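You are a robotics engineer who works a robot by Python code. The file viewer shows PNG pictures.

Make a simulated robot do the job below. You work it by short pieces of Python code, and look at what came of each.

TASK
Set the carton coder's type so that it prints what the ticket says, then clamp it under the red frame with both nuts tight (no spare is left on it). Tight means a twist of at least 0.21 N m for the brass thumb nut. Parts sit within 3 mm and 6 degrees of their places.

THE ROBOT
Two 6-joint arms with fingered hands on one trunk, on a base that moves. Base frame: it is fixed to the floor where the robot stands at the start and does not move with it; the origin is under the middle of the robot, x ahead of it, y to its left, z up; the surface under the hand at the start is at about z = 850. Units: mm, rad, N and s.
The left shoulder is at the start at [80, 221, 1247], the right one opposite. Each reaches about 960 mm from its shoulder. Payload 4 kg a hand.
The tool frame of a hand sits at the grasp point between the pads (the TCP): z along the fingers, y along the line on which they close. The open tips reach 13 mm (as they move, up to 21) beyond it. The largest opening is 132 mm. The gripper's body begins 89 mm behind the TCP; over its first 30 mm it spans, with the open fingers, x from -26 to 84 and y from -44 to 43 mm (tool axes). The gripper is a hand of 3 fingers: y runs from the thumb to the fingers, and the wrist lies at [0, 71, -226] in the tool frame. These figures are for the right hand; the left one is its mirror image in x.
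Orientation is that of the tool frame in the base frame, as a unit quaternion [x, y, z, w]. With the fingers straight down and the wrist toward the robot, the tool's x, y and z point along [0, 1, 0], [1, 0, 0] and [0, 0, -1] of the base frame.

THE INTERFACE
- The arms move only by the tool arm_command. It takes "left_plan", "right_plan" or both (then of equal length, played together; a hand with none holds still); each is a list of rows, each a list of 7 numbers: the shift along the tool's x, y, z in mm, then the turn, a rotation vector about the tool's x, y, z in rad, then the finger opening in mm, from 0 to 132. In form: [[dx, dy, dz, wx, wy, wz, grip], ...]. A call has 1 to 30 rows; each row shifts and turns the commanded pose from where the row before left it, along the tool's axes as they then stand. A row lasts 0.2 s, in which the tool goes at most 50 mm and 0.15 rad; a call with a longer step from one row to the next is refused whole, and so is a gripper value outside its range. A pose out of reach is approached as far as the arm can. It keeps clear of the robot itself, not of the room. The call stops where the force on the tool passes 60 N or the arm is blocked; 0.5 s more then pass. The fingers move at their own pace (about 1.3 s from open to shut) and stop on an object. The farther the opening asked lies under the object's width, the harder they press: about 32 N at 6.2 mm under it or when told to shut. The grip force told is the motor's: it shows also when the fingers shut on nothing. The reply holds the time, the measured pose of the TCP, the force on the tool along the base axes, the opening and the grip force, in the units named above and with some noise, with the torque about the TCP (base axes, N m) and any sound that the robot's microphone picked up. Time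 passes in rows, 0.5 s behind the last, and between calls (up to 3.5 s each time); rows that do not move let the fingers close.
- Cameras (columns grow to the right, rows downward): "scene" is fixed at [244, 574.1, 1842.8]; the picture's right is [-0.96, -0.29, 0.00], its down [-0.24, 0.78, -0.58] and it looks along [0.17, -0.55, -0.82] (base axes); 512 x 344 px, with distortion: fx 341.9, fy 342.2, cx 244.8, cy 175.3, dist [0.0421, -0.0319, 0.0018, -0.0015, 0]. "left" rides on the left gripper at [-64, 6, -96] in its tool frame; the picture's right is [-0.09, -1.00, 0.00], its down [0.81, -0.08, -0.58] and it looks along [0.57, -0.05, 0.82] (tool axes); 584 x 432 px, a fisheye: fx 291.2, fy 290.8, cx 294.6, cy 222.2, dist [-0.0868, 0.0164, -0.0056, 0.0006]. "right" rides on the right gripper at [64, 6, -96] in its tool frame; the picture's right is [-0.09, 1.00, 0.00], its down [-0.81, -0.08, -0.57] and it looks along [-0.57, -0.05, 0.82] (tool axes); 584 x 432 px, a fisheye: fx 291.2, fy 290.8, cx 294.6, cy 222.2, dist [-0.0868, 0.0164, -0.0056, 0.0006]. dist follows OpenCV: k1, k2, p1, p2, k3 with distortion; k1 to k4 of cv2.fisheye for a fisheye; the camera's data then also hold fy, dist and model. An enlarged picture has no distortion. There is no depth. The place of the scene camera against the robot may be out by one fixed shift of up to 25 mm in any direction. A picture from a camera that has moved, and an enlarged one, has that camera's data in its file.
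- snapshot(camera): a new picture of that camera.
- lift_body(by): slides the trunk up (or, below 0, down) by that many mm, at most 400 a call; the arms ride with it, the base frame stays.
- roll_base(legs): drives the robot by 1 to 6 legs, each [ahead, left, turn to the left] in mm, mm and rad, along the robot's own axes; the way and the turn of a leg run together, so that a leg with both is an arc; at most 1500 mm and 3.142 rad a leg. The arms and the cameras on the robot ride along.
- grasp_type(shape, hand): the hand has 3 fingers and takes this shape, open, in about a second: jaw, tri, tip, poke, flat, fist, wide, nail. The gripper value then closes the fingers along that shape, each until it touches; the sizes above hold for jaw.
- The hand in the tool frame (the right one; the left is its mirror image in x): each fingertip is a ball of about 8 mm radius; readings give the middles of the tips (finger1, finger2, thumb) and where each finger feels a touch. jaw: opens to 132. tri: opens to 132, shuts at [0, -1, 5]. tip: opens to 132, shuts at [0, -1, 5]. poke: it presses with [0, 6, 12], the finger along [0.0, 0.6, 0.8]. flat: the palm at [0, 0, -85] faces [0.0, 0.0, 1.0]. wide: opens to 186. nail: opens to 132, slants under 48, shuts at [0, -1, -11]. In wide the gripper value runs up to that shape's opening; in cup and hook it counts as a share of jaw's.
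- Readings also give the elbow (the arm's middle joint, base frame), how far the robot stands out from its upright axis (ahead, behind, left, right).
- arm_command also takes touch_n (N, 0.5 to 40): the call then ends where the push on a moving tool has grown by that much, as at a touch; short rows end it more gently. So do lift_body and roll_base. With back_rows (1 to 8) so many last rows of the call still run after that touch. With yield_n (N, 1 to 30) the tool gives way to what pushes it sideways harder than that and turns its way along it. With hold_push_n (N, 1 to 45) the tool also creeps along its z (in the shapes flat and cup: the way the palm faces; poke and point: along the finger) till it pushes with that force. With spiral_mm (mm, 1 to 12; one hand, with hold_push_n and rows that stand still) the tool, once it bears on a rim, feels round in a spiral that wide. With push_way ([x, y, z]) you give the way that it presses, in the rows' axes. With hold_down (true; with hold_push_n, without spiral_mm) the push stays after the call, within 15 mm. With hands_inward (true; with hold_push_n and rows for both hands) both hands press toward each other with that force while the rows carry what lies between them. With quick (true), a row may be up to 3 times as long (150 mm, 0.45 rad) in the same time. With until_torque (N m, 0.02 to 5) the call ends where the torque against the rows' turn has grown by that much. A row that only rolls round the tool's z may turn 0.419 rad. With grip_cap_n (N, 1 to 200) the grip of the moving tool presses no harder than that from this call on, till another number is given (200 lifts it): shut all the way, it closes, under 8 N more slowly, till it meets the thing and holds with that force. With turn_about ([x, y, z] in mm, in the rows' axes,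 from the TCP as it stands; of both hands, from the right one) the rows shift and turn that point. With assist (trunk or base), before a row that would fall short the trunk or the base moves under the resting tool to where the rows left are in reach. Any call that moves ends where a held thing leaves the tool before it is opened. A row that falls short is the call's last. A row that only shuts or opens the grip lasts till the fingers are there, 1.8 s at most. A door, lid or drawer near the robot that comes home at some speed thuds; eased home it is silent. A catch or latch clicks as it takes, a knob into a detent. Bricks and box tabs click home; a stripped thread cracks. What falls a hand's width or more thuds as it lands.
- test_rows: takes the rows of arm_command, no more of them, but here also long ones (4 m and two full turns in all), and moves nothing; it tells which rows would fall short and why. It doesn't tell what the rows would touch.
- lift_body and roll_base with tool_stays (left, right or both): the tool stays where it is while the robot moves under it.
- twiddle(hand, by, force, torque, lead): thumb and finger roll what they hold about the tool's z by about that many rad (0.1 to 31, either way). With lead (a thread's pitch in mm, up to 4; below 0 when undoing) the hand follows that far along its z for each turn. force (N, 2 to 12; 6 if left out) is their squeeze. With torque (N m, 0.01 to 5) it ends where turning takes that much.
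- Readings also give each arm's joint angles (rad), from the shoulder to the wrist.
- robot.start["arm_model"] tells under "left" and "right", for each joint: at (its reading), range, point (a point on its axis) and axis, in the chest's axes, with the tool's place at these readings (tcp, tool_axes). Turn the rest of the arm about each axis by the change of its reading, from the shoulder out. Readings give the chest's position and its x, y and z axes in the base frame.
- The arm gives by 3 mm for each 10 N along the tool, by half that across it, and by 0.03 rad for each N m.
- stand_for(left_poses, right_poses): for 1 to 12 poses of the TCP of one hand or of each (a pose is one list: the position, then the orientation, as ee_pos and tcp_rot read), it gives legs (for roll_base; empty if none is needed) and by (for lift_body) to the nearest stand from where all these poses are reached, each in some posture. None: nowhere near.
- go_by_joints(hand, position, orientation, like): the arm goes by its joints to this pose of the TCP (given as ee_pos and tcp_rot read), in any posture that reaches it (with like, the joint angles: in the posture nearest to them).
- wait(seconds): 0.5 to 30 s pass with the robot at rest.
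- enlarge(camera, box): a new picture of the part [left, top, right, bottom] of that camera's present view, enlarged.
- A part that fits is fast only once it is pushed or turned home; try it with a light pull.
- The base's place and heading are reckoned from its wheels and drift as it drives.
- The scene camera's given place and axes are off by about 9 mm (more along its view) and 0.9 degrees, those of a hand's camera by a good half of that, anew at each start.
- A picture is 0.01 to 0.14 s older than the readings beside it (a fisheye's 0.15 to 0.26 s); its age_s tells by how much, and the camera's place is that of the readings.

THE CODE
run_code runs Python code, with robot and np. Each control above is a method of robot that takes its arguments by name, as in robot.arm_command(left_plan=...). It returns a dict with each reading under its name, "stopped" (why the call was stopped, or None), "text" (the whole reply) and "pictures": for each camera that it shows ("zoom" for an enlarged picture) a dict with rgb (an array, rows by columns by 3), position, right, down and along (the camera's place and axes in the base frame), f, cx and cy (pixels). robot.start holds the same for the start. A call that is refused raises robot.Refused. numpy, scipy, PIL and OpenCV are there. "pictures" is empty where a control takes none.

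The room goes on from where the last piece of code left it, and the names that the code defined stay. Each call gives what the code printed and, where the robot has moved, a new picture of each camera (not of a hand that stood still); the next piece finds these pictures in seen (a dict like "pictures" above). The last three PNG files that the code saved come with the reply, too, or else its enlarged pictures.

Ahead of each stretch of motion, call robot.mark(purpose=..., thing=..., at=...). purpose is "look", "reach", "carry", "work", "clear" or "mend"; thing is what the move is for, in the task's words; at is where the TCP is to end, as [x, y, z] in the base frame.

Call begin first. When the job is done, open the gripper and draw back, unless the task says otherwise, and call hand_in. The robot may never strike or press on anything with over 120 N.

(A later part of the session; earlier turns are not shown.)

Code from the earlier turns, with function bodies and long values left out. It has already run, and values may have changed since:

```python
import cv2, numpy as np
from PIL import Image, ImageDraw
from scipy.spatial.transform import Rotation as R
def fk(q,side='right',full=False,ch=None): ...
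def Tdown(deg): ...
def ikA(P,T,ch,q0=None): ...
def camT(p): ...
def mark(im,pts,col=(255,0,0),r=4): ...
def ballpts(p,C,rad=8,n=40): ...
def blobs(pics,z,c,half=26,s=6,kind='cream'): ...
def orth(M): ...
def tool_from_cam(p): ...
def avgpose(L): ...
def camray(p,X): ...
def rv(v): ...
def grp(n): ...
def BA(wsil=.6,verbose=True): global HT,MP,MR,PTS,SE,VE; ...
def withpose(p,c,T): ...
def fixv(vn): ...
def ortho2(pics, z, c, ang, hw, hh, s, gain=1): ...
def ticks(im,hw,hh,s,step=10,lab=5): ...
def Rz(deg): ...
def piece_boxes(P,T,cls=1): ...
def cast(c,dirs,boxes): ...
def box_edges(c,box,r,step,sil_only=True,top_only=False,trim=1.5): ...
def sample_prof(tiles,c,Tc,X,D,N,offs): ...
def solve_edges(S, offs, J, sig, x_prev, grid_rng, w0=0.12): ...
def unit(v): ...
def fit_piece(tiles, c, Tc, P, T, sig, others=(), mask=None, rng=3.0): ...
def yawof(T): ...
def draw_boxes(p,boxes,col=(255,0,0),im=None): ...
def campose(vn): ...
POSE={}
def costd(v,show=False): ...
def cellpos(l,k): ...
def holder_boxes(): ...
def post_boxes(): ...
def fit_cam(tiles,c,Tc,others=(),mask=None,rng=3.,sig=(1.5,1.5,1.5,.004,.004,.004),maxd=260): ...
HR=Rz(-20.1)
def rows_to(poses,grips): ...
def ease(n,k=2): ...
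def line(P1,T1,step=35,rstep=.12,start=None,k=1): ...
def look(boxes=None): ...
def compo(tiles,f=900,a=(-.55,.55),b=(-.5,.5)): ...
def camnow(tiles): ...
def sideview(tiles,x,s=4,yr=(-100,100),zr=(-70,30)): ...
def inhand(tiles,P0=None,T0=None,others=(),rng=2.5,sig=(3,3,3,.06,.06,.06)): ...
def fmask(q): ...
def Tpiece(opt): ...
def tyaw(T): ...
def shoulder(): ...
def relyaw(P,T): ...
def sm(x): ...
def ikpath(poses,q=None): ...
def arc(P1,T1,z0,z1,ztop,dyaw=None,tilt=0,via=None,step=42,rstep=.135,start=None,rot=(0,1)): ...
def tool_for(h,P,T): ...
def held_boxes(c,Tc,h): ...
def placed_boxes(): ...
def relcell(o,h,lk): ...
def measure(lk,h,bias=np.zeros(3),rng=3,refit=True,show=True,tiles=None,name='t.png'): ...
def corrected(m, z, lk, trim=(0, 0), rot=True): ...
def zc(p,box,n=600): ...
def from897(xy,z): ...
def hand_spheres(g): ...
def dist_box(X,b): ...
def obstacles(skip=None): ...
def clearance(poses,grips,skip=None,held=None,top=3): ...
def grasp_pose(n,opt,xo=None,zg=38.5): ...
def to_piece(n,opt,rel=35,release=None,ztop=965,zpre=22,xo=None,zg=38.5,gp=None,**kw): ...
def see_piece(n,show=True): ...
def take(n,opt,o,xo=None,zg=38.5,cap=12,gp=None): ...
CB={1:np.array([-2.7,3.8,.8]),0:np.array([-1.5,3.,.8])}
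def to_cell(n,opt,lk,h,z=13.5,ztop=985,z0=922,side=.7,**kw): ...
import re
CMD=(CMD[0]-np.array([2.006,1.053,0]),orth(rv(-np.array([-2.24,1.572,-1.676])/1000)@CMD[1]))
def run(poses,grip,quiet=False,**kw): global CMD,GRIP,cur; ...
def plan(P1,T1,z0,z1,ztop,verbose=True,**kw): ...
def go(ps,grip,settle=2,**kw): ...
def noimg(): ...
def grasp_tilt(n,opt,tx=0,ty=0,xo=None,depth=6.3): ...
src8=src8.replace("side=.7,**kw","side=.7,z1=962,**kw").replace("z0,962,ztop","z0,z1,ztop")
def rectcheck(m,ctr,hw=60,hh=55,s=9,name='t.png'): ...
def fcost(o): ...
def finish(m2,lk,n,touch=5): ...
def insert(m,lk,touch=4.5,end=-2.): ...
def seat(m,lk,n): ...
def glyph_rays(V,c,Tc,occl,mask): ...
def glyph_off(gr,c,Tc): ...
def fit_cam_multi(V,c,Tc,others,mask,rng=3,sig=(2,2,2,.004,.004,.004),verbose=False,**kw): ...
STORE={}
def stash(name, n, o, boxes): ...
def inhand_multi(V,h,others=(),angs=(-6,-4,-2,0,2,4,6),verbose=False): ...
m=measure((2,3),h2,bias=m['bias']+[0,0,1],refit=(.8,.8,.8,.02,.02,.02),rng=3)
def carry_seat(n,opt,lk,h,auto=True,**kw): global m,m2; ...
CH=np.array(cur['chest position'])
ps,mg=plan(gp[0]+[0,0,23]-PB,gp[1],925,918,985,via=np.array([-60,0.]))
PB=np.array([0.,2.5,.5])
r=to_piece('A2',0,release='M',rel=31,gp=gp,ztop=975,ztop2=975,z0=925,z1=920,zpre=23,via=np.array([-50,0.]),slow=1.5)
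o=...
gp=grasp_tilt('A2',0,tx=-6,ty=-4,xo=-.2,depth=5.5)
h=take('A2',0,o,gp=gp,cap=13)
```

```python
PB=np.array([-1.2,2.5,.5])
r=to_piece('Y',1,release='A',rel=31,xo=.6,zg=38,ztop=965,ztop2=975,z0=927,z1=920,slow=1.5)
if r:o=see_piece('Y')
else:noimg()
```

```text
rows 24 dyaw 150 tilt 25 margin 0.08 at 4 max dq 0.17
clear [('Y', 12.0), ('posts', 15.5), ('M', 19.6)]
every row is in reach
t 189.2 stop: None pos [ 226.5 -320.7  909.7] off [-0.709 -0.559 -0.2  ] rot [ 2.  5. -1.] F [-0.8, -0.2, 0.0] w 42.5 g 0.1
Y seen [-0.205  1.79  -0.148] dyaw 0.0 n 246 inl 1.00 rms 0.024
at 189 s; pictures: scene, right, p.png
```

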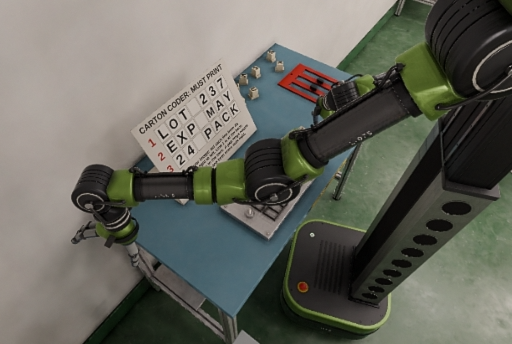

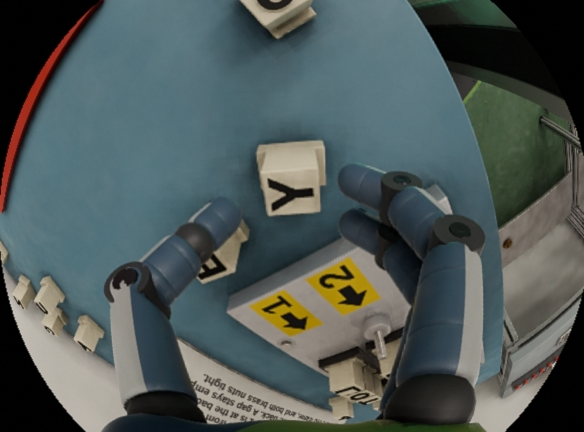

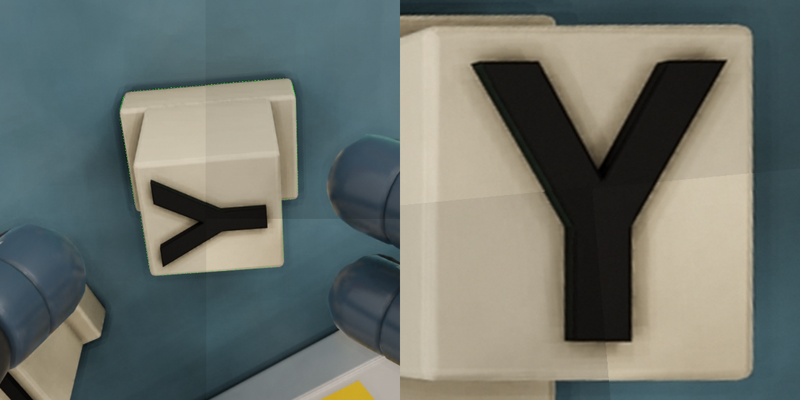

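```python
CB[1]=np.array([-3.7,1.8,1.3])
h=take('Y',1,o,xo=.6,zg=38,cap=13)
if h and h['inl']>.8:ok=carry_seat('Y',1,(2,7),h,side=.7,z0=925,z1=962,ztop=990,ztop2=990)
```

```text
t 191.5 stop: None pos [ 226.8 -318.7  890.8] off [-0.203 -0.349  1.7  ] rot [ 2.  5. -2.] F [0.1, 0.1, -0.3] w 23.3 g 12.8
[[12.0, 19.9, 4.7], [-12.7, 20.1, 4.8], [0.4, -18.7, 3.0]] [[11.0, 13.9, 5.5], [-12.2, 14.3, 5.6], [0.0, -13.2, 4.2]]
in hand [ 0.619 -0.86  38.031] [ 1.866 -0.439 -0.671] n 192 inl 1.00 rms 0.021
rows 15 dyaw 30 tilt 0 margin 0.4 at 6 max dq 0.13
clear [('A2', 2.0), ('7', 11.5), ('3a', 16.4)]
every row is in reach
t 195.8 stop: None pos [377.1  16.7 921.5] off [ 0.019 -0.201  0.787] rot [1. 3. 3.] F [-0.1, -0.1, 0.2] w 23.3 g 12.9
glyphs {'3a': [-0.5, -0.4], '2a': [-0.8, 0.1], 'M': [0.1, 0.3], 'A2': [0.2, -0.6]} turn in hand [-0.466  0.133 -0.188] holder fit n 538 inl 0.85 rms 0.092 sd [0.263 0.269 0.075] | hand [ 0.579 -0.984 38.115] n 111 inl 0.99 | REL [-1.103  2.131 10.975] [0.119 0.83  0.2  ] bias [-4.2    3.298 -1.137]
t 197.5 stop: None pos [376.1  15.9 906.9] off [-0.795  1.117  0.159] rot [-0.  6.  3.] F [-0.7, -0.2, 2.9] w 23.1 g 12.7
glyphs {'3a': [-0.5, -0.4], '2a': [-0.8, 0.0], 'M': [0.1, 0.3], 'A2': [0.2, -0.6]} turn in hand [-0.151 -0.498 -0.06 ] holder fit n 607 inl 0.76 rms 0.092 sd [0.229 0.231 0.068] | hand [ 0.097 -0.913 38.311] n 73 inl 1.00 | REL [-0.055  0.082 -0.526] [0.451 0.242 0.257] bias [-4.253  2.927  1.533]
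SEATED Y
at 197 s; pictures: scene, right, t.png
```

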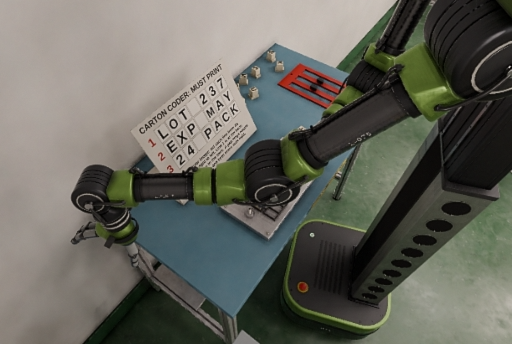

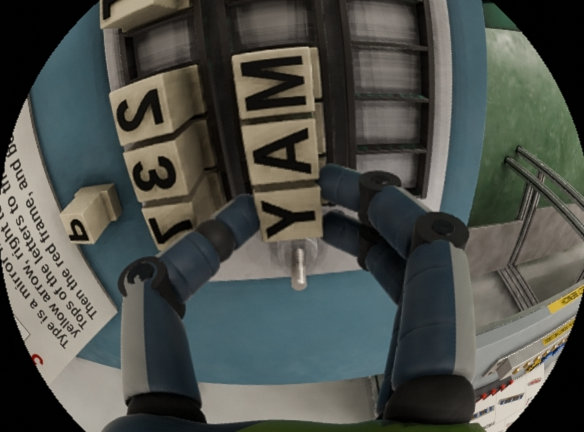

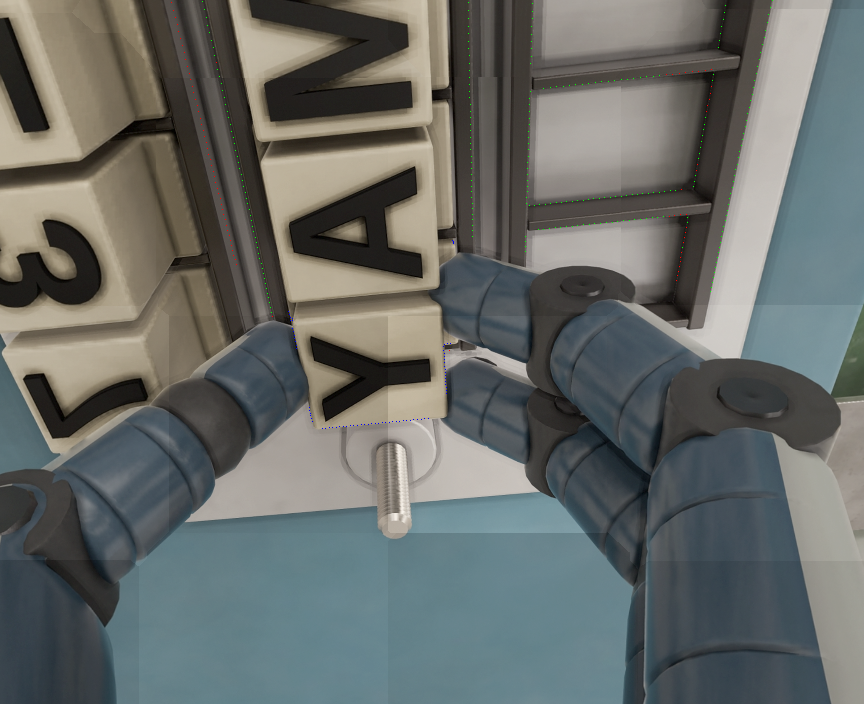

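```python
src8=src8.replace("z=13.5,","z=14.5,");exec(src8)
gp=grasp_tilt('2b',0,tx=-6,xo=0,depth=7.2)
PB=np.array([0.,1.5,.5])
r=to_piece('2b',0,release='Y',rel=33,gp=gp,ztop=985,ztop2=955,z0=930,z1=915,zpre=23,slow=1.5)
if r:o=see_piece('2b')
else:noimg()
```

```text
rows 28 dyaw -192 tilt 12 margin 0.08 at 26 max dq 0.20
clear [('2b', 11.0), ('posts', 24.9), ('3a', 27.4)]
right hand would fall short: row 21, 22, 23, 24, 25, 26, 27, 28 (row 21: the arm would meet the robot's body; short by 20.0 mm and 0.105 rad; another posture of the arm reaches the last pose; with assist the robot looks for a place from which the rows are in reach)
NOT RUN
at 197 s; pictures: scene
```

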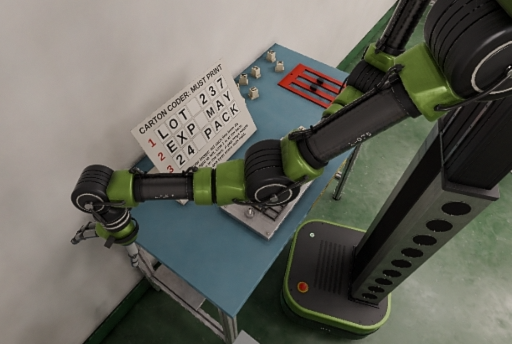

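```python
def tst(ps):
    return robot.test_rows(right_plan=rows_to(ps[:30],[42]*len(ps[:30])))['text'].split('\n')[0][:230]
def trial(name,P,T,**kw):
    ps,mg=plan(P+[0,0,23],T,930,915,985,verbose=False,ztop2=955,**kw);ps=ps+[(P,T)];Q=ikpath(ps);el=fk(Q[-1,:7],full=True)[2][3]
    print(name,'n',len(ps),'mg %.2f'%mg,'q',np.round(Q[-1,:7],2),'elbow',np.round(el),'|',tst(ps))
CH=np.array(cur['chest position'])
for n in('2b','4'):
    for opt,tx,ty in((0,-6,0),(0,0,0),(0,0,10),(0,0,-10),(1,0,0),(.5,0,0),(1.5,0,0)):
        trial(f'{n} {opt} {tx} {ty}',*grasp_tilt(n,opt,tx=tx,ty=ty,xo=0))
for y in(160,120,90,-120):trial(f'nut1 {y}',np.array([123,-438,865.]),Tdown(y))
for y in(68,-112):trial(f'frame {y}',np.array([285,-615,880.]),Tdown(y))
noimg()
```

```text
2b 0 -6 0 n 29 mg 0.08 q [ 1.3  -0.32  0.    1.73 -0.4  -1.85 -0.75] elbow [  49. -251. 1213.] | right hand would fall short: row 21, 22, 23, 24, 25, 26, 27, 28, 29 (row 21: the arm would meet the robot's body; short by 15.0 mm and 0.087 rad; another posture of the arm reaches the last pose; with assist the robot looks for a 
2b 0 0 0 n 29 mg -0.01 q [ 1.24 -0.27  0.    1.67 -0.44 -1.95 -0.72] elbow [  50. -271. 1210.] | right hand would fall short: row 21, 22, 23, 24, 25, 26, 27, 28 (row 21: the arm would meet the robot's body; short by 6.0 mm and 0.035 rad; another posture of the arm reaches the last pose; with assist the robot looks for a place
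2b 0 0 10 n 29 mg -0.08 q [ 1.34 -0.2   0.    1.6  -0.4  -2.   -0.89] elbow [  63. -295. 1206.] | right hand would fall short: row 11, 12, 13, 15, 20, 22, 24, 25, 26 (row 11: joint 5 at its end (1 is at the shoulder); short by 18.0 mm and 0.105 rad; another posture of the arm reaches the last pose; with assist the robot looks 
2b 0 0 -10 n 29 mg 0.03 q [ 1.11 -0.32  0.    1.7  -0.49 -1.91 -0.51] elbow [  34. -256. 1214.] | right hand would fall short: row 22, 23, 24, 25, 26, 27, 28 (row 22: the arm would meet the robot's body; short by 5.0 mm and 0.017 rad; another posture of the arm reaches the last pose; with assist the robot looks for a place fro
2b 1 0 0 n 30 mg 0.08 q [ 1.76 -0.49  0.    1.82  0.71 -1.14  1.71] elbow [  97. -189. 1233.] | right hand would fall short: row 16, 17, 18, 19, 20, 21, 22, 23, 24, 25, 26, 27, 28, 29, 30 (row 16: the arm would meet the robot's body; short by 14.0 mm and 0.14 rad; another posture of the arm reaches the last pose; with assist
2b 0.5 0 0 n 19 mg 0.20 q [ 1.17 -0.52  0.    1.84 -0.69 -1.   -1.88] elbow [  10. -189. 1237.] | right hand would fall short: row 14, 15, 16, 17, 18 (row 14: the arm would meet the robot's body; short by 11.0 mm and 0.035 rad; another posture of the arm reaches the last pose; with assist the robot looks for a place from which
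2b 1.5 0 0 n 26 mg -0.08 q [ 1.61 -0.25  0.    1.65  0.36 -2.    0.58] elbow [  73. -274. 1209.] | right hand would fall short: row 16, 17, 18, 19, 20, 21, 22, 23, 24, 25, 26 (row 16: the arm would meet the robot's body; short by 7.0 mm and 0.052 rad; another posture of the arm reaches the last pose; with assist the robot looks
4 0 -6 0 n 30 mg 0.15 q [ 1.69 -0.21  0.    1.64  0.54 -1.12  2.01] elbow [  76. -289. 1207.] | right hand would fall short: row 15, 16, 17, 18, 19, 20, 21, 22, 23, 24, 25, 26, 27, 28, 29, 30 (row 15: the arm would meet the robot's body; short by 14.0 mm and 0.122 rad; another posture of the arm reaches the last pose; with a
4 0 0 0 n 30 mg 0.09 q [ 1.76 -0.24  0.    1.64  0.67 -1.11  1.88] elbow [  81. -279. 1208.] | right hand would fall short: row 15, 16, 17, 18, 19, 20, 21, 22, 23, 24, 25, 26, 27, 28, 29, 30 (row 15: the arm would meet the robot's body; short by 17.0 mm and 0.14 rad; another posture of the arm reaches the last pose; with as
4 0 0 10 n 30 mg 0.02 q [ 1.68 -0.32  0.    1.7   0.61 -0.91  1.86] elbow [  80. -248. 1214.] | right hand would fall short: row 15, 16, 17, 18, 19, 20, 21, 22, 23, 24, 25, 26, 27, 28, 29, 30 (row 15: the arm would meet the robot's body; short by 23.0 mm and 0.192 rad; another posture of the arm reaches the last pose; with a
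4 0 0 -10 n 31 mg 0.04 q [ 1.83 -0.15  0.    1.55  0.72 -1.27  1.93] elbow [  75. -314. 1205.] | right hand would fall short: row 17, 18, 19, 20, 21, 22, 23, 24, 25, 26, 27, 28, 29, 30 (row 17: the arm would meet the robot's body; short by 29.0 mm and 0.262 rad; another posture of the arm reaches the last pose; with assist th
4 1 0 0 n 26 mg -0.01 q [ 1.42  0.01  0.    1.4  -0.46 -1.94 -0.75] elbow [  77. -371. 1207.] | right hand would fall short: row 17, 18, 19, 20, 21, 22, 23, 24, 25, 26 (row 17: the arm would meet the robot's body; short by 22.0 mm and 0.105 rad; another posture of the arm reaches the last pose; with assist the robot looks fo
4 0.5 0 0 n 27 mg -0.11 q [ 1.69  0.02  0.    1.38  0.41 -1.98  0.65] elbow [  65. -376. 1207.] | right hand would fall short: row 16, 17, 18, 19, 20, 21, 22, 23, 24, 25, 26, 27 (row 16: the arm would meet the robot's body; short by 21.0 mm and 0.14 rad; another posture of the arm reaches the last pose; with assist the robot l
4 1.5 0 0 n 22 mg 0.25 q [ 1.39 -0.26  0.    1.66 -0.63 -1.02 -2.01] elbow [  60. -272. 1209.] | right hand would fall short: row 14, 15, 16, 17, 18, 19, 20, 21 (row 14: the arm would meet the robot's body; short by 5.0 mm and 0.017 rad; another posture of the arm reaches the last pose; with assist the robot looks for a place
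nut1 160 n 30 mg 0.02 q [ 1.74 -0.69  0.    1.83  0.77 -1.13  1.41] elbow [ 105. -123. 1268.] | right hand would fall short: row 18, 19, 20, 21, 22, 23, 24, 25, 26, 27, 28, 29, 30 (row 18: the arm would meet the robot's body; short by 19.0 mm and 0.227 rad; another posture of the arm reaches the last pose; with assist the ro
nut1 120 n 33 mg -0.09 q [ 1.22 -0.77  0.    1.85  0.29 -0.4   2.74] elbow [  -9. -110. 1286.] | right hand would fall short: row 7, 8, 9, 10, 11, 12, 13, 14, 20, 21, 22, 23, 24, 25, 26, 27, 28, 29, 30 (row 7: joint 5 at its end (1 is at the shoulder); short by 4.0 mm and 0.052 rad; another posture of the arm reaches the last
nut1 90 n 18 mg 0.25 q [ 0.62 -0.74  0.    1.84 -0.79 -0.83 -1.72] elbow [-112. -200. 1278.] | right hand would fall short: row 15, 16 (row 15: the arm would meet the robot's body; short by 21.0 mm and 0.052 rad; no clear posture reaches the last pose from here; it does with the base 100.0 mm ahead and 0.0 to the left; it d
nut1 -120 n 27 mg 0.04 q [ 1.47 -0.49  0.    1.75  0.4  -1.83  0.61] elbow [  56. -187. 1233.] | right hand would fall short: row 18, 19, 20, 21, 22, 23, 24, 25, 26, 27 (row 18: the arm would meet the robot's body; short by 20.0 mm and 0.175 rad; another posture of the arm reaches the last pose; with assist the robot looks fo
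frame 68 n 20 mg 0.39 q [ 0.74 -0.11  0.    1.5  -0.7  -1.21 -1.73] elbow [  68. -327. 1204.] | every row is in reach
frame -112 n 29 mg 0.02 q [ 1.08  0.09  0.    1.28  0.53 -1.82  0.89] elbow [ 104. -392. 1211.] | right hand would fall short: row 19 (row 19: the arm would meet the robot's body; short by 10.0 mm and 0.07 rad; another posture of the arm reaches the last pose; with assist the robot looks for a place from which the rows are in
at 197 s; pictures: scene
```

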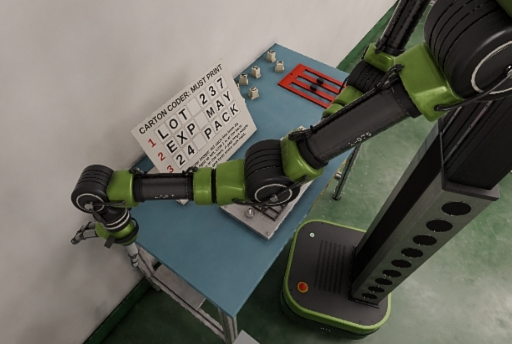

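```python
def firstfail(P,T,**kw):
    ps,mg=plan(P+[0,0,23],T,930,915,985,verbose=False,ztop2=955,**kw);ps=ps[:30];Q=ikpath(ps)
    t=robot.test_rows(right_plan=rows_to(ps,[42]*len(ps)))['text'];mm=re.search(r"\(row (\d+): the arm would meet",t)
    if not mm:print('ok',t[:60]);return
    k=int(mm.group(1))-1
    print([ (np.round(fk(Q[i,:7],full=True)[2][3]-CH).tolist(),np.round(Q[i,:2],2).tolist()) for i in(k-1,k)])
for n,opt in(('2b',0),('2b',1),('2b',.5),('2b',1.5),('4',0),('4',1),('4',1.5)):firstfail(*grasp_tilt(n,opt,xo=0))
for y in(160,90,-120):firstfail(np.array([123,-438,865.]),Tdown(y))
firstfail(np.array([285,-615,880.]),Tdown(-112))
for via in((80,-20),(120,-40)):
    for n,opt,tx in(('4',1,-6),('2b',0,-6),('2b',0,0)):trial(f'{n} {opt} {via}',*grasp_tilt(n,opt,tx=tx,xo=0),via=np.array(via,float))
noimg()
```

```text
[([-118.0, -199.0, -322.0], [0.11, -0.65]), ([-106.0, -165.0, -325.0], [0.3, -0.63])]
[([-142.0, -194.0, -306.0], [0.12, -0.72]), ([-136.0, -130.0, -298.0], [0.4, -0.76])]
[([-144.0, -226.0, -306.0], [-0.03, -0.72]), ([-134.0, -146.0, -304.0], [0.34, -0.73])]
[([-145.0, -205.0, -305.0], [0.07, -0.73]), ([-141.0, -156.0, -301.0], [0.29, -0.75])]
[([-147.0, -193.0, -302.0], [0.12, -0.74]), ([-141.0, -125.0, -293.0], [0.41, -0.78])]
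[([-101.0, -185.0, -331.0], [0.2, -0.6]), ([-82.0, -150.0, -334.0], [0.42, -0.58])]
[([-137.0, -230.0, -310.0], [-0.05, -0.7]), ([-133.0, -161.0, -308.0], [0.28, -0.72])]
[([-135.0, -173.0, -309.0], [0.22, -0.71]), ([-129.0, -121.0, -300.0], [0.45, -0.75])]
[([-173.0, -209.0, -283.0], [0.05, -0.82]), ([-136.0, -94.0, -285.0], [0.54, -0.82])]
[([-137.0, -176.0, -307.0], [0.21, -0.72]), ([-128.0, -130.0, -303.0], [0.42, -0.74])]
[([-51.0, -183.0, -353.0], [0.29, -0.46]), ([-34.0, -172.0, -357.0], [0.41, -0.43])]
4 1 (80, -20) n 26 mg 0.06 q [ 1.47 -0.05  0.    1.48 -0.41 -1.87 -0.78] elbow [  73. -351. 1205.] | right hand would fall short: row 17, 18, 19, 20, 21, 22, 23, 24, 25, 26 (row 17: the arm would meet the robot's body; short by 19.0 mm and 0.087 rad; another posture of the arm reaches the last pose; with assist the robot looks fo
2b 0 (80, -20) n 29 mg 0.08 q [ 1.3  -0.32  0.    1.73 -0.4  -1.85 -0.75] elbow [  49. -251. 1213.] | right hand would fall short: row 21, 22, 23, 24, 25, 26, 27, 28 (row 21: the arm would meet the robot's body; short by 13.0 mm and 0.052 rad; another posture of the arm reaches the last pose; with assist the robot looks for a plac
2b 0 (80, -20) n 29 mg -0.01 q [ 1.24 -0.27  0.    1.67 -0.44 -1.95 -0.72] elbow [  50. -271. 1210.] | right hand would fall short: row 22, 23, 24, 25, 26, 27, 28 (row 22: the arm would meet the robot's body; short by 28.0 mm and 0.14 rad; another posture of the arm reaches the last pose; with assist the robot looks for a place fro
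4 1 (120, -40) n 26 mg 0.06 q [ 1.47 -0.05  0.    1.48 -0.41 -1.87 -0.78] elbow [  73. -351. 1205.] | every row is in reach
2b 0 (120, -40) n 29 mg 0.08 q [ 1.3  -0.32  0.    1.73 -0.4  -1.85 -0.75] elbow [  49. -251. 1213.] | right hand would fall short: row 21, 22, 23, 24, 25, 26, 27, 28 (row 21: the arm would meet the robot's body; short by 13.0 mm and 0.052 rad; another posture of the arm reaches the last pose; with assist the robot looks for a plac
2b 0 (120, -40) n 29 mg -0.01 q [ 1.24 -0.27  0.    1.67 -0.44 -1.95 -0.72] elbow [  50. -271. 1210.] | right hand would fall short: row 22, 23, 24, 25, 26, 27, 28 (row 22: the arm would meet the robot's body; short by 27.0 mm and 0.122 rad; another posture of the arm reaches the last pose; with assist the robot looks for a place fr
at 197 s; pictures: scene
```

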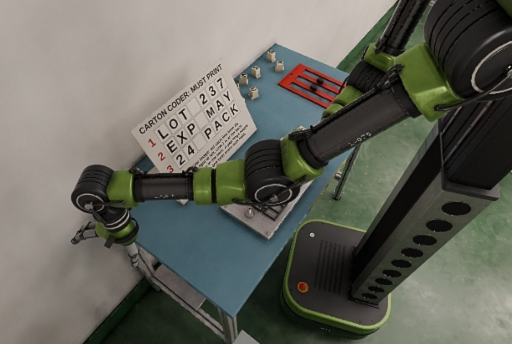

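```python
gp=grasp_tilt('P1',0,tx=-6,xo=0,depth=7.2);print(clearance([gp],42,skip='P1'),[np.round(ikA(gp[0]+[0,0,z],gp[1],CH)[0],2) for z in(0,25)])
PB=np.array([-2.5,3.5,.5])
r=to_piece('P1',0,release='Y',rel=33,gp=gp,ztop=955,ztop2=950,z0=928,z1=920,zpre=23,slow=1.5)
if r:o=see_piece('P1')
else:noimg()
```

```text
[('ticket', 18.8), ('7', 23.0), ('3a', 25.4)] [array([-0.68,  0.45,  0.  ,  0.8 , -0.61, -1.06, -1.78]), array([-0.68,  0.42,  0.  ,  0.94, -0.58, -1.14, -1.84])]
rows 7 dyaw -4 tilt 0 margin 0.58 at 6 max dq 0.14
clear [('P1', 13.9), ('7', 23.0), ('3a', 23.7)]
every row is in reach
t 200.5 stop: None pos [513.4 -29.6 911.5] off [-0.623  0.982  1.22 ] rot [-1.  1.  3.] F [0.2, -0.2, -0.6] w 42.4 g 0.0
P1 seen [ 3.087 -1.068 -2.986] dyaw -0.5 n 244 inl 1.00 rms 0.034
at 201 s; pictures: scene, right, p.png
```

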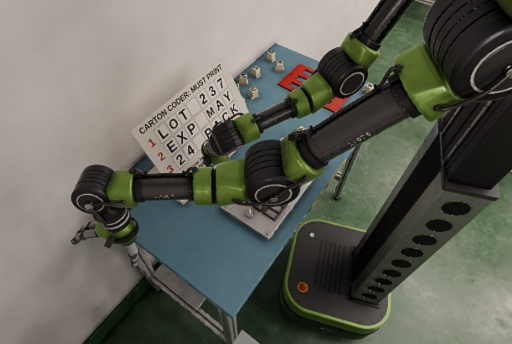

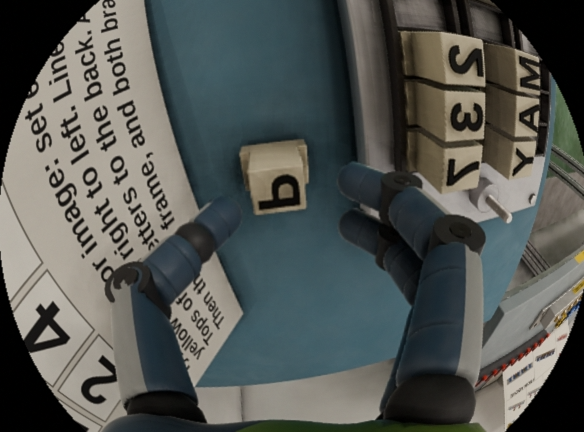

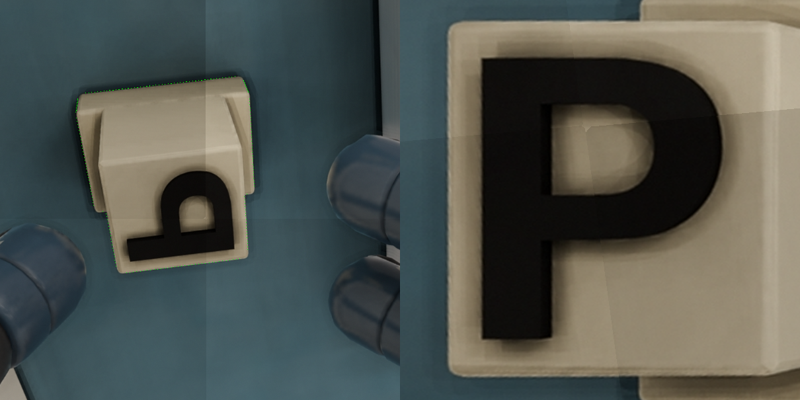

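```python
gp=grasp_tilt('P1',0,tx=-6,xo=0,depth=8.2)
CB[0]=np.array([-3.7,1.0,1.])
h=take('P1',0,o,gp=gp,cap=13)
if h and h['inl']>.8:ok=carry_seat('P1',0,(3,4),h,side=0,z0=940,z1=950,ztop=990,ztop2=975,rot=(.15,1),c1=np.array([-40,0.]))
```

```text
t 203.0 stop: None pos [515.8 -30.4 886. ] off [-1.312  1.246 -1.48 ] rot [-2.  3.  5.] F [0.1, -0.2, -0.4] w 25.1 g 12.6
[[12.1, 19.5, 5.0], [-12.3, 19.1, 5.0], [0.0, -19.5, 3.1]] [[12.3, 14.2, 3.4], [-10.8, 12.4, 4.0], [-0.6, -13.5, 3.8]]
in hand [ 1.123 -4.067 35.851] [ 0.317 -0.047  0.126] n 193 inl 0.99 rms 0.032
rows 27 dyaw -175 tilt 25 margin 0.09 at 20 max dq 0.17
clear [('P2', 12.7), ('M', 13.1), ('2a', 21.8)]
every row is in reach
t 209.0 stop: None pos [294.9 -45.  921.1] off [-1.262  0.116  1.041] rot [3. 7. 3.] F [0.1, -1.1, -0.4] w 24.1 g 13.3
glyphs {'7': [0.4, 0.4], '3a': [0.4, 0.1], 'M': [0.1, 0.2], 'A2': [0.4, -0.4], 'Y': [0.1, -0.5]} turn in hand [-1.239  0.221  0.268] holder fit n 552 inl 0.93 rms 0.120 sd [0.132 0.157 0.155] | hand [ 1.288 -4.06  36.477] n 187 inl 1.00 | REL [-0.133  0.847 14.808] [ 0.038 -1.    -0.049] bias [-3.468  1.786  1.934]
t 211.1 stop: stopped in row 6 (right hand): touch pos [296.5 -45.1 908.6] off [-0.107  1.054  4.722] rot [-2.  3.  3.] F [-1.5, -0.3, 0.3] w 24.1 g 12.9
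glyphs {'3a': [0.4, 0.2], 'M': [0.1, 0.1], 'A2': [0.4, -0.4], 'Y': [0.0, -0.5]} turn in hand [-0.093  0.168 -0.253] holder fit n 551 inl 0.93 rms 0.120 sd [0.119 0.146 0.143] | hand [ 1.302 -4.131 36.276] n 84 inl 1.00 | REL [ 0.6    0.256 -0.27 ] [ 0.35  -0.345  0.287] bias [-2.934  1.71  -1.888]
SEATED P1
at 211 s; pictures: scene, right, t.png
```

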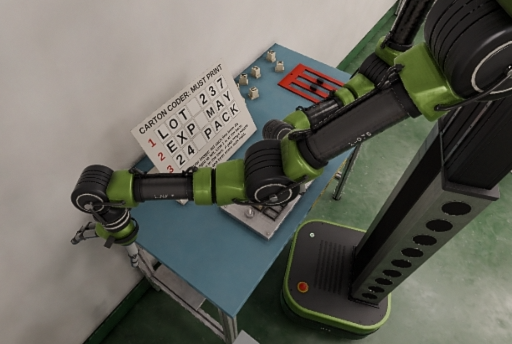

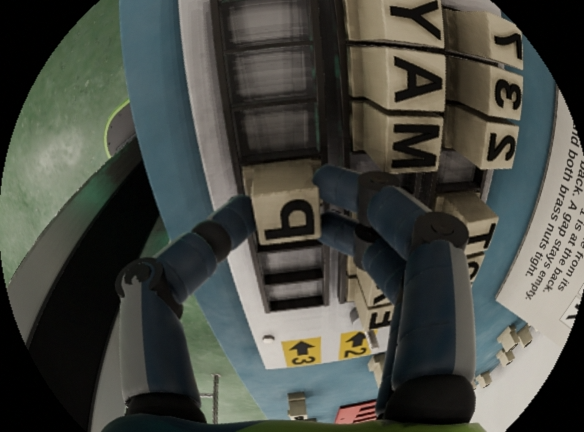

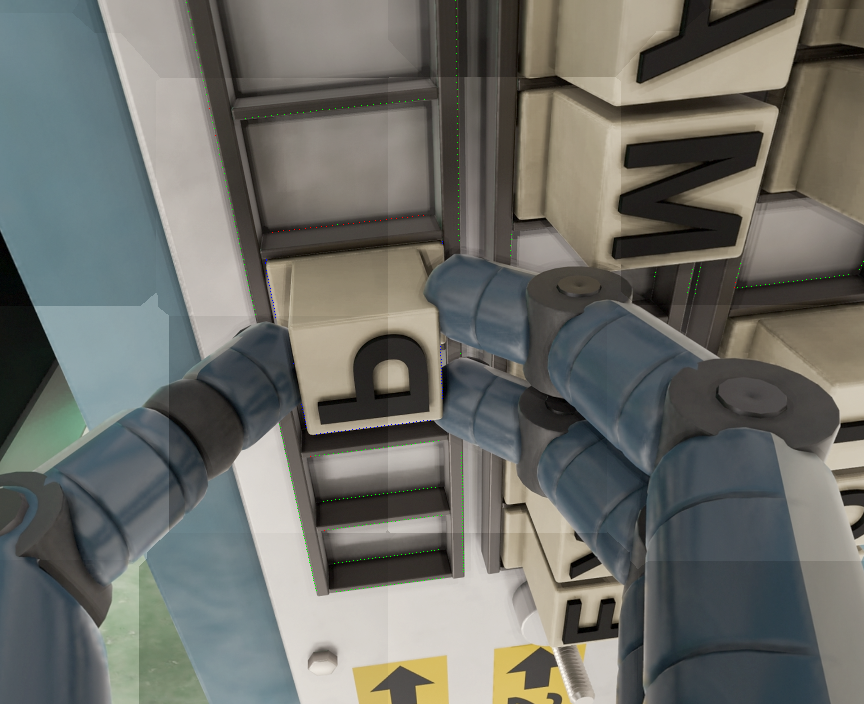

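```python
PB=np.array([0.,3.5,.5])
r=to_piece('A1',1,release='P',rel=31,xo=.6,zg=38,ztop=970,ztop2=965,z0=927,z1=922,c2=np.array([-30,-50.]),via=np.array([-30,-30.]),rot=(0,.85),slow=1.5)
if r:o=see_piece('A1')
else:noimg()
```

```text
rows 18 dyaw -106 tilt 0 margin 0.2 at 1 max dq 0.16
clear [('ticket', 0.5), ('A1', 11.7), ('P1', 24.4)]
every row is in reach
NOT RUN
at 211 s; pictures: scene
```

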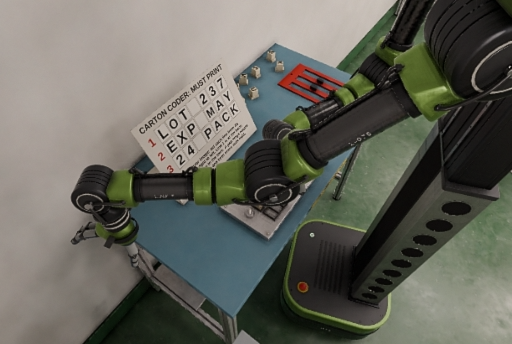

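```python
def dense(ps,k=3):
    out=[];prev=CMD
    for p,t in ps:
        w=R.from_matrix(t@prev[1].T).as_rotvec()
        for u in np.arange(1,k+1)/k:out.append((prev[0]+(p-prev[0])*u,rv(w*u)@prev[1]))
        prev=(p,t)
    return out
P,T=grasp_pose('A1',1,.6,38);res=[]
for c2 in((-30,-70),(-10,-90),(-40,-110)):
    for via in((-20,-40),(-30,-60)):
        for z1,zt2 in((915,945),(922,965)):
            kw=dict(ztop2=zt2,c2=np.array(c2,float),via=np.array(via,float),rot=(0,.85),slow=1.5,tilts=(0,))
            ps,mg=plan(P+[0,0,22]-PB,T,927,z1,970,verbose=False,**kw);cl=clearance(dense(ps)[6:],42,skip='A1');print(c2,via,z1,round(mg,2),len(ps),cl);res.append((cl[0][1]-.5*len(ps),z1,kw))
b=max(res,key=lambda a:a[0]);print(b)
r=to_piece('A1',1,release='P',rel=31,xo=.6,zg=38,ztop=970,z0=927,z1=b[1],**b[2])
if r:o=see_piece('A1')
else:noimg()
```

```text
(-30, -70) (-20, -40) 915 0.2 18 [('ticket', 1.8), ('P1', 15.7), ('P2', 19.2)]
(-30, -70) (-20, -40) 922 0.2 18 [('ticket', 3.2), ('P1', 17.0), ('P2', 20.5)]
(-30, -70) (-30, -60) 915 0.2 18 [('ticket', 7.9), ('P1', 15.7), ('P2', 19.2)]
(-30, -70) (-30, -60) 922 0.2 18 [('ticket', 8.9), ('P1', 17.1), ('P2', 20.5)]
(-10, -90) (-20, -40) 915 0.2 18 [('ticket', 4.1), ('P1', 15.6), ('P2', 19.1)]
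(-10, -90) (-20, -40) 922 0.2 18 [('ticket', 6.1), ('P1', 17.0), ('P2', 20.4)]
(-10, -90) (-30, -60) 915 0.2 18 [('ticket', 12.3), ('P1', 15.7), ('P2', 19.1)]
(-10, -90) (-30, -60) 922 0.2 18 [('ticket', 13.1), ('P1', 17.1), ('P2', 20.4)]
(-40, -110) (-20, -40) 915 0.2 18 [('P1', 16.1), ('ticket', 17.9), ('P2', 19.3)]
(-40, -110) (-20, -40) 922 0.2 18 [('P1', 17.5), ('ticket', 17.5), ('P2', 20.5)]
(-40, -110) (-30, -60) 915 0.2 18 [('P1', 16.2), ('ticket', 18.9), ('P2', 19.3)]
(-40, -110) (-30, -60) 922 0.2 18 [('ticket', 17.5), ('P1', 17.7), ('P2', 20.5)]
(8.5, 922, {'ztop2': 965, 'c2': array([ -40., -110.]), 'via': array([-20., -40.]), 'rot': (0, 0.85), 'slow': 1.5, 'tilts': (0,)})
rows 18 dyaw -106 tilt 0 margin 0.2 at 1 max dq 0.17
clear [('A1', 11.7), ('ticket', 17.5), ('U', 24.6)]
every row is in reach
t 217.1 stop: None pos [ 563.  -431.7  909.8] off [ 0.041  1.526 -0.1  ] rot [-1.  3. 10.] F [0.1, -0.1, 1.1] w 42.6 g 0.1
A1 seen [ 0.15  -0.874  2.191] dyaw 0.2 n 259 inl 0.96 rms 0.045
at 217 s; pictures: scene, right, p.png
```

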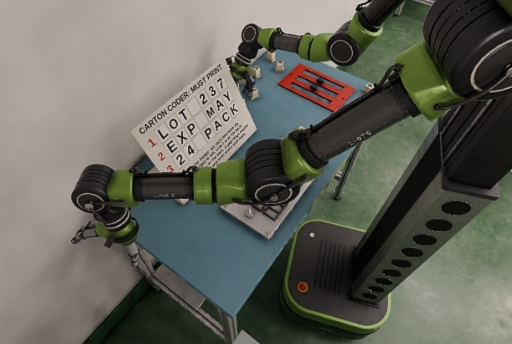

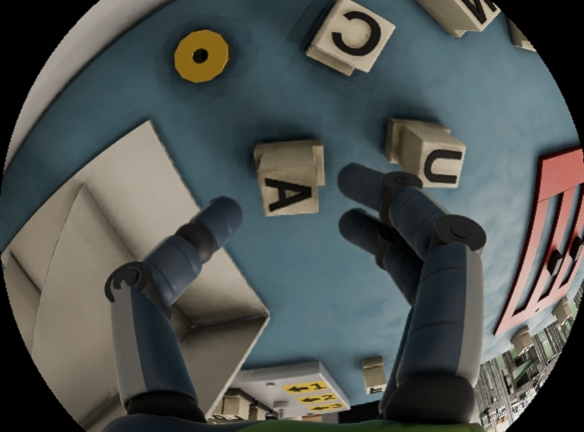

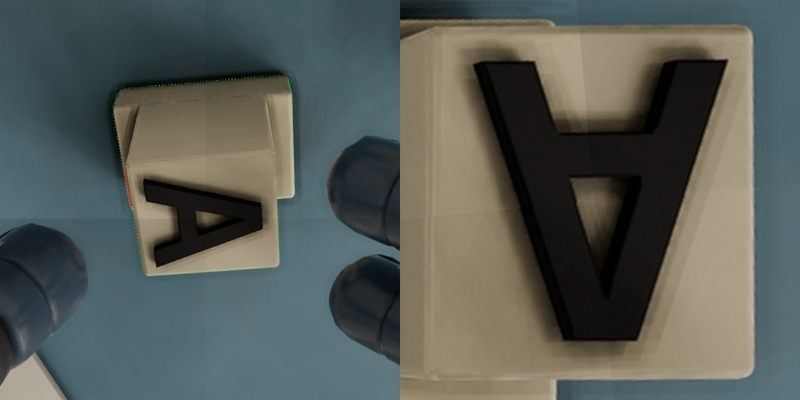

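```python
stash('atA1','A1',o,[[155,10,250,105],[300,0,400,100],[100,80,200,180]])
POSE['A1']['T']=Rz(180)@POSE['A1']['T'];o['T']=Rz(180)@o['T']
gp=grasp_tilt('A1',0,tx=-5,xo=-.3,depth=5.3);print(clearance([gp,(gp[0]+[0,0,30],gp[1])],40,skip='A1'))
CB[0]=np.array([-3.4,1.6,1.])
h=take('A1',0,o,gp=gp,cap=13)
Pp,Tp=tool_for(h,cellpos(3,5)+[0,0,14.5],HR);res=[]
for c1 in((-40,-110),(-60,-70)):
    for via in((-20,-40),(-30,-20)):
        kw=dict(c1=np.array(c1,float),via=np.array(via,float),rot=(.25,1),tilts=(0,6,12))
        ps,mg=plan(Pp,Tp,930,960,985,verbose=False,slow=1.8,**kw);cl=clearance(dense(ps)[2:],25,skip='A1',held=h,top=6);print(c1,via,round(mg,2),len(ps),cl)
noimg()
```

```text
[('ticket', 14.8), ('U', 16.3), ('C', 35.2)]
t 219.6 stop: None pos [ 564.1 -432.3  888.5] off [ 0.027  2.007 -1.87 ] rot [0. 3. 2.] F [0.4, -0.5, -0.3] w 22.9 g 13.1
[[11.9, 19.0, 4.5], [-11.9, 18.7, 5.0], [0.5, -19.6, 3.8]] [[11.2, 13.3, 4.6], [-12.6, 13.2, 4.8], [-0.1, -13.9, 4.0]]
in hand [-0.806 -3.674 37.463] [ 0.036  0.426 -0.98 ] n 181 inl 1.00 rms 0.028
(-40, -110) (-20, -40) 0.17 22 [('P1', 2.9), ('M', 12.9), ('A2', 13.0), ('ticket', 15.2), ('P2', 21.2), ('X', 24.0)]
(-40, -110) (-30, -20) 0.17 22 [('P1', 2.9), ('ticket', 12.1), ('M', 12.9), ('A2', 13.0), ('P2', 21.2), ('X', 24.1)]
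(-60, -70) (-20, -40) 0.17 22 [('P1', 2.9), ('ticket', 7.3), ('M', 12.9), ('A2', 13.0), ('P2', 21.6), ('X', 24.2)]
(-60, -70) (-30, -20) 0.17 23 [('P1', 2.9), ('ticket', 4.4), ('M', 12.9), ('A2', 13.0), ('P2', 21.6), ('X', 24.4)]
at 220 s; pictures: scene, right
```

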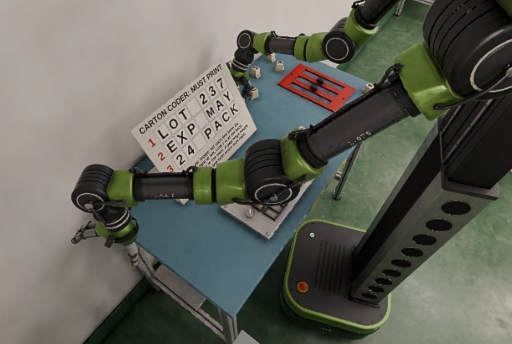

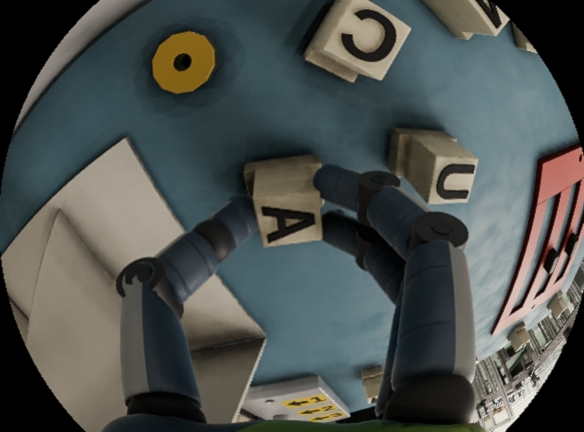

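```python
ok=carry_seat('A1',0,(3,5),h,side=.7,z0=930,z1=960,ztop=985,c1=np.array([-40,-110.]),via=np.array([-20,-40.]),rot=(.25,1),tilts=(0,6,12))
```

```text
rows 22 dyaw 105 tilt 0 margin 0.17 at 18 max dq 0.18
clear [('P1', 3.4), ('M', 12.9), ('A2', 12.9)]
every row is in reach
t 224.8 stop: None pos [307.5 -16.1 919.9] off [ 0.709  0.743 -1.717] rot [-2.  5. -1.] F [0.6, -0.1, 0.4] w 23.3 g 12.7
glyphs {'A2': [0.2, -0.6], 'Y': [0.1, -0.5]} turn in hand [-0.252 -0.307  0.442] holder fit n 464 inl 0.94 rms 0.147 sd [0.254 0.182 0.187] | hand [-0.638 -3.331 37.315] n 182 inl 0.99 | REL [ 0.32   1.447 11.582] [-0.372 -0.082 -0.304] bias [-3.087  2.176 -2.098]
HOLD
at 225 s; pictures: scene, right, t.png
```

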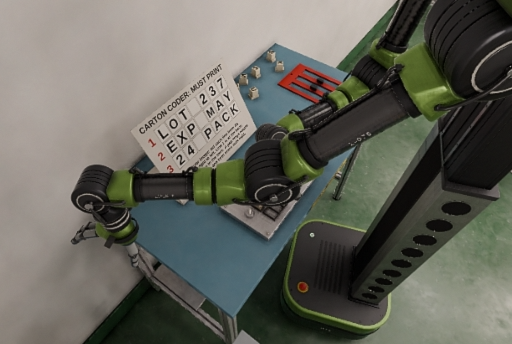

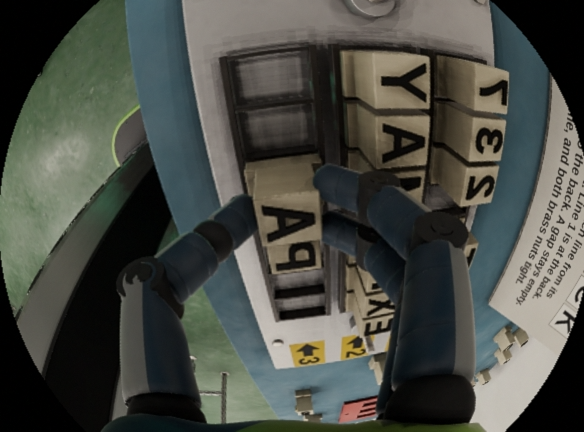

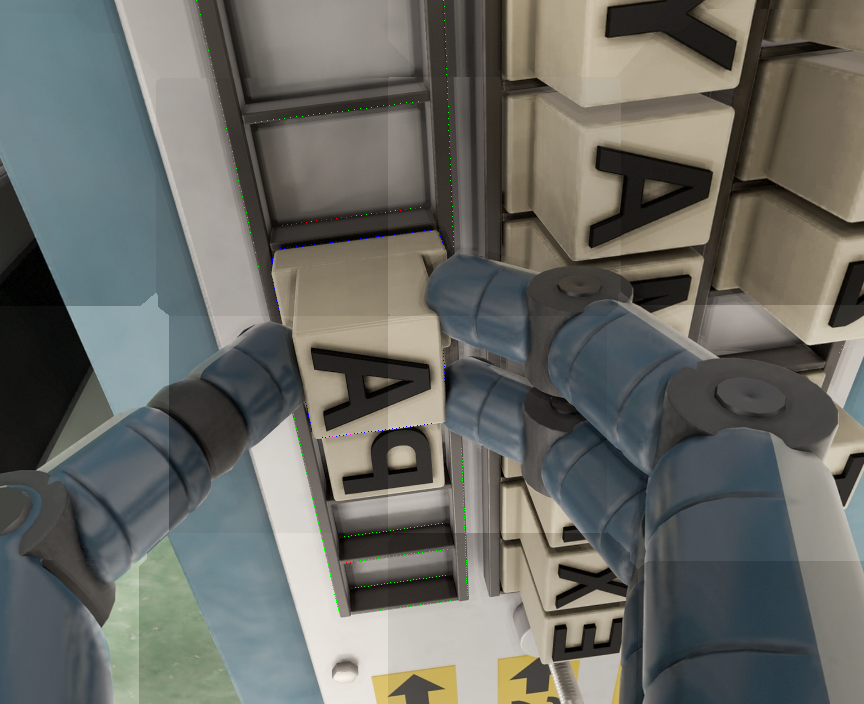

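```python
ok,m2=seat(m,(3,5),'A1')
ims=[ortho2(STORE['atA1'],891,POSE['C']['P'],yawof(POSE['C']['T']),15,15,12)[:,::-1],ortho2(STORE['atA2'],891,POSE['K']['P'],yawof(POSE['K']['T']),15,15,12)[:,::-1],ortho2(fixv('S1'),891,POSE['K']['P'],yawof(POSE['K']['T']),15,15,12)[:,::-1]]
Image.fromarray(np.hstack(ims)).save('p.png')
```

```text
t 226.8 stop: stopped in row 6 (right hand): touch pos [306.4 -16.  908. ] off [0.407 2.092 0.965] rot [-1.  7. -1.] F [-0.6, -0.4, -0.2] w 23.7 g 13.1
glyphs {'7': [0.9, 0.4], 'Y': [0.1, -0.4], 'P1': [0.2, 0.1]} turn in hand [-0.902 -3.357 -0.677] holder fit n 549 inl 0.94 rms 0.136 sd [0.335 0.182 0.177] | hand [-1.194 -2.932 35.51 ] n 74 inl 1.00 | REL [-0.067 -0.276  1.549] [-3.735 -1.113  0.077] bias [-3.388  2.544 -0.348]
NOT SEATED A1
t 228.1 stop: stopped in row 4 (right hand): touch pos [306.  -15.8 907.8] off [-0.103  2.127  4.849] rot [-2.  5. -1.] F [-1.0, -0.6, 0.5] w 24.1 g 13.2
glyphs {'7': [0.9, 0.4], 'Y': [0.1, -0.5], 'P1': [0.3, 0.1]} turn in hand [ 0.049 -0.17   0.018] holder fit n 521 inl 0.93 rms 0.133 sd [0.334 0.18  0.175] | hand [-1.37  -2.752 35.447] n 87 inl 0.98 | REL [-0.186 -0.513  1.415] [-3.877 -1.068  0.042] bias [-3.801  2.409 -0.36 ]
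SEATED A1
at 228 s; pictures: scene, right, t.png, p.png
```

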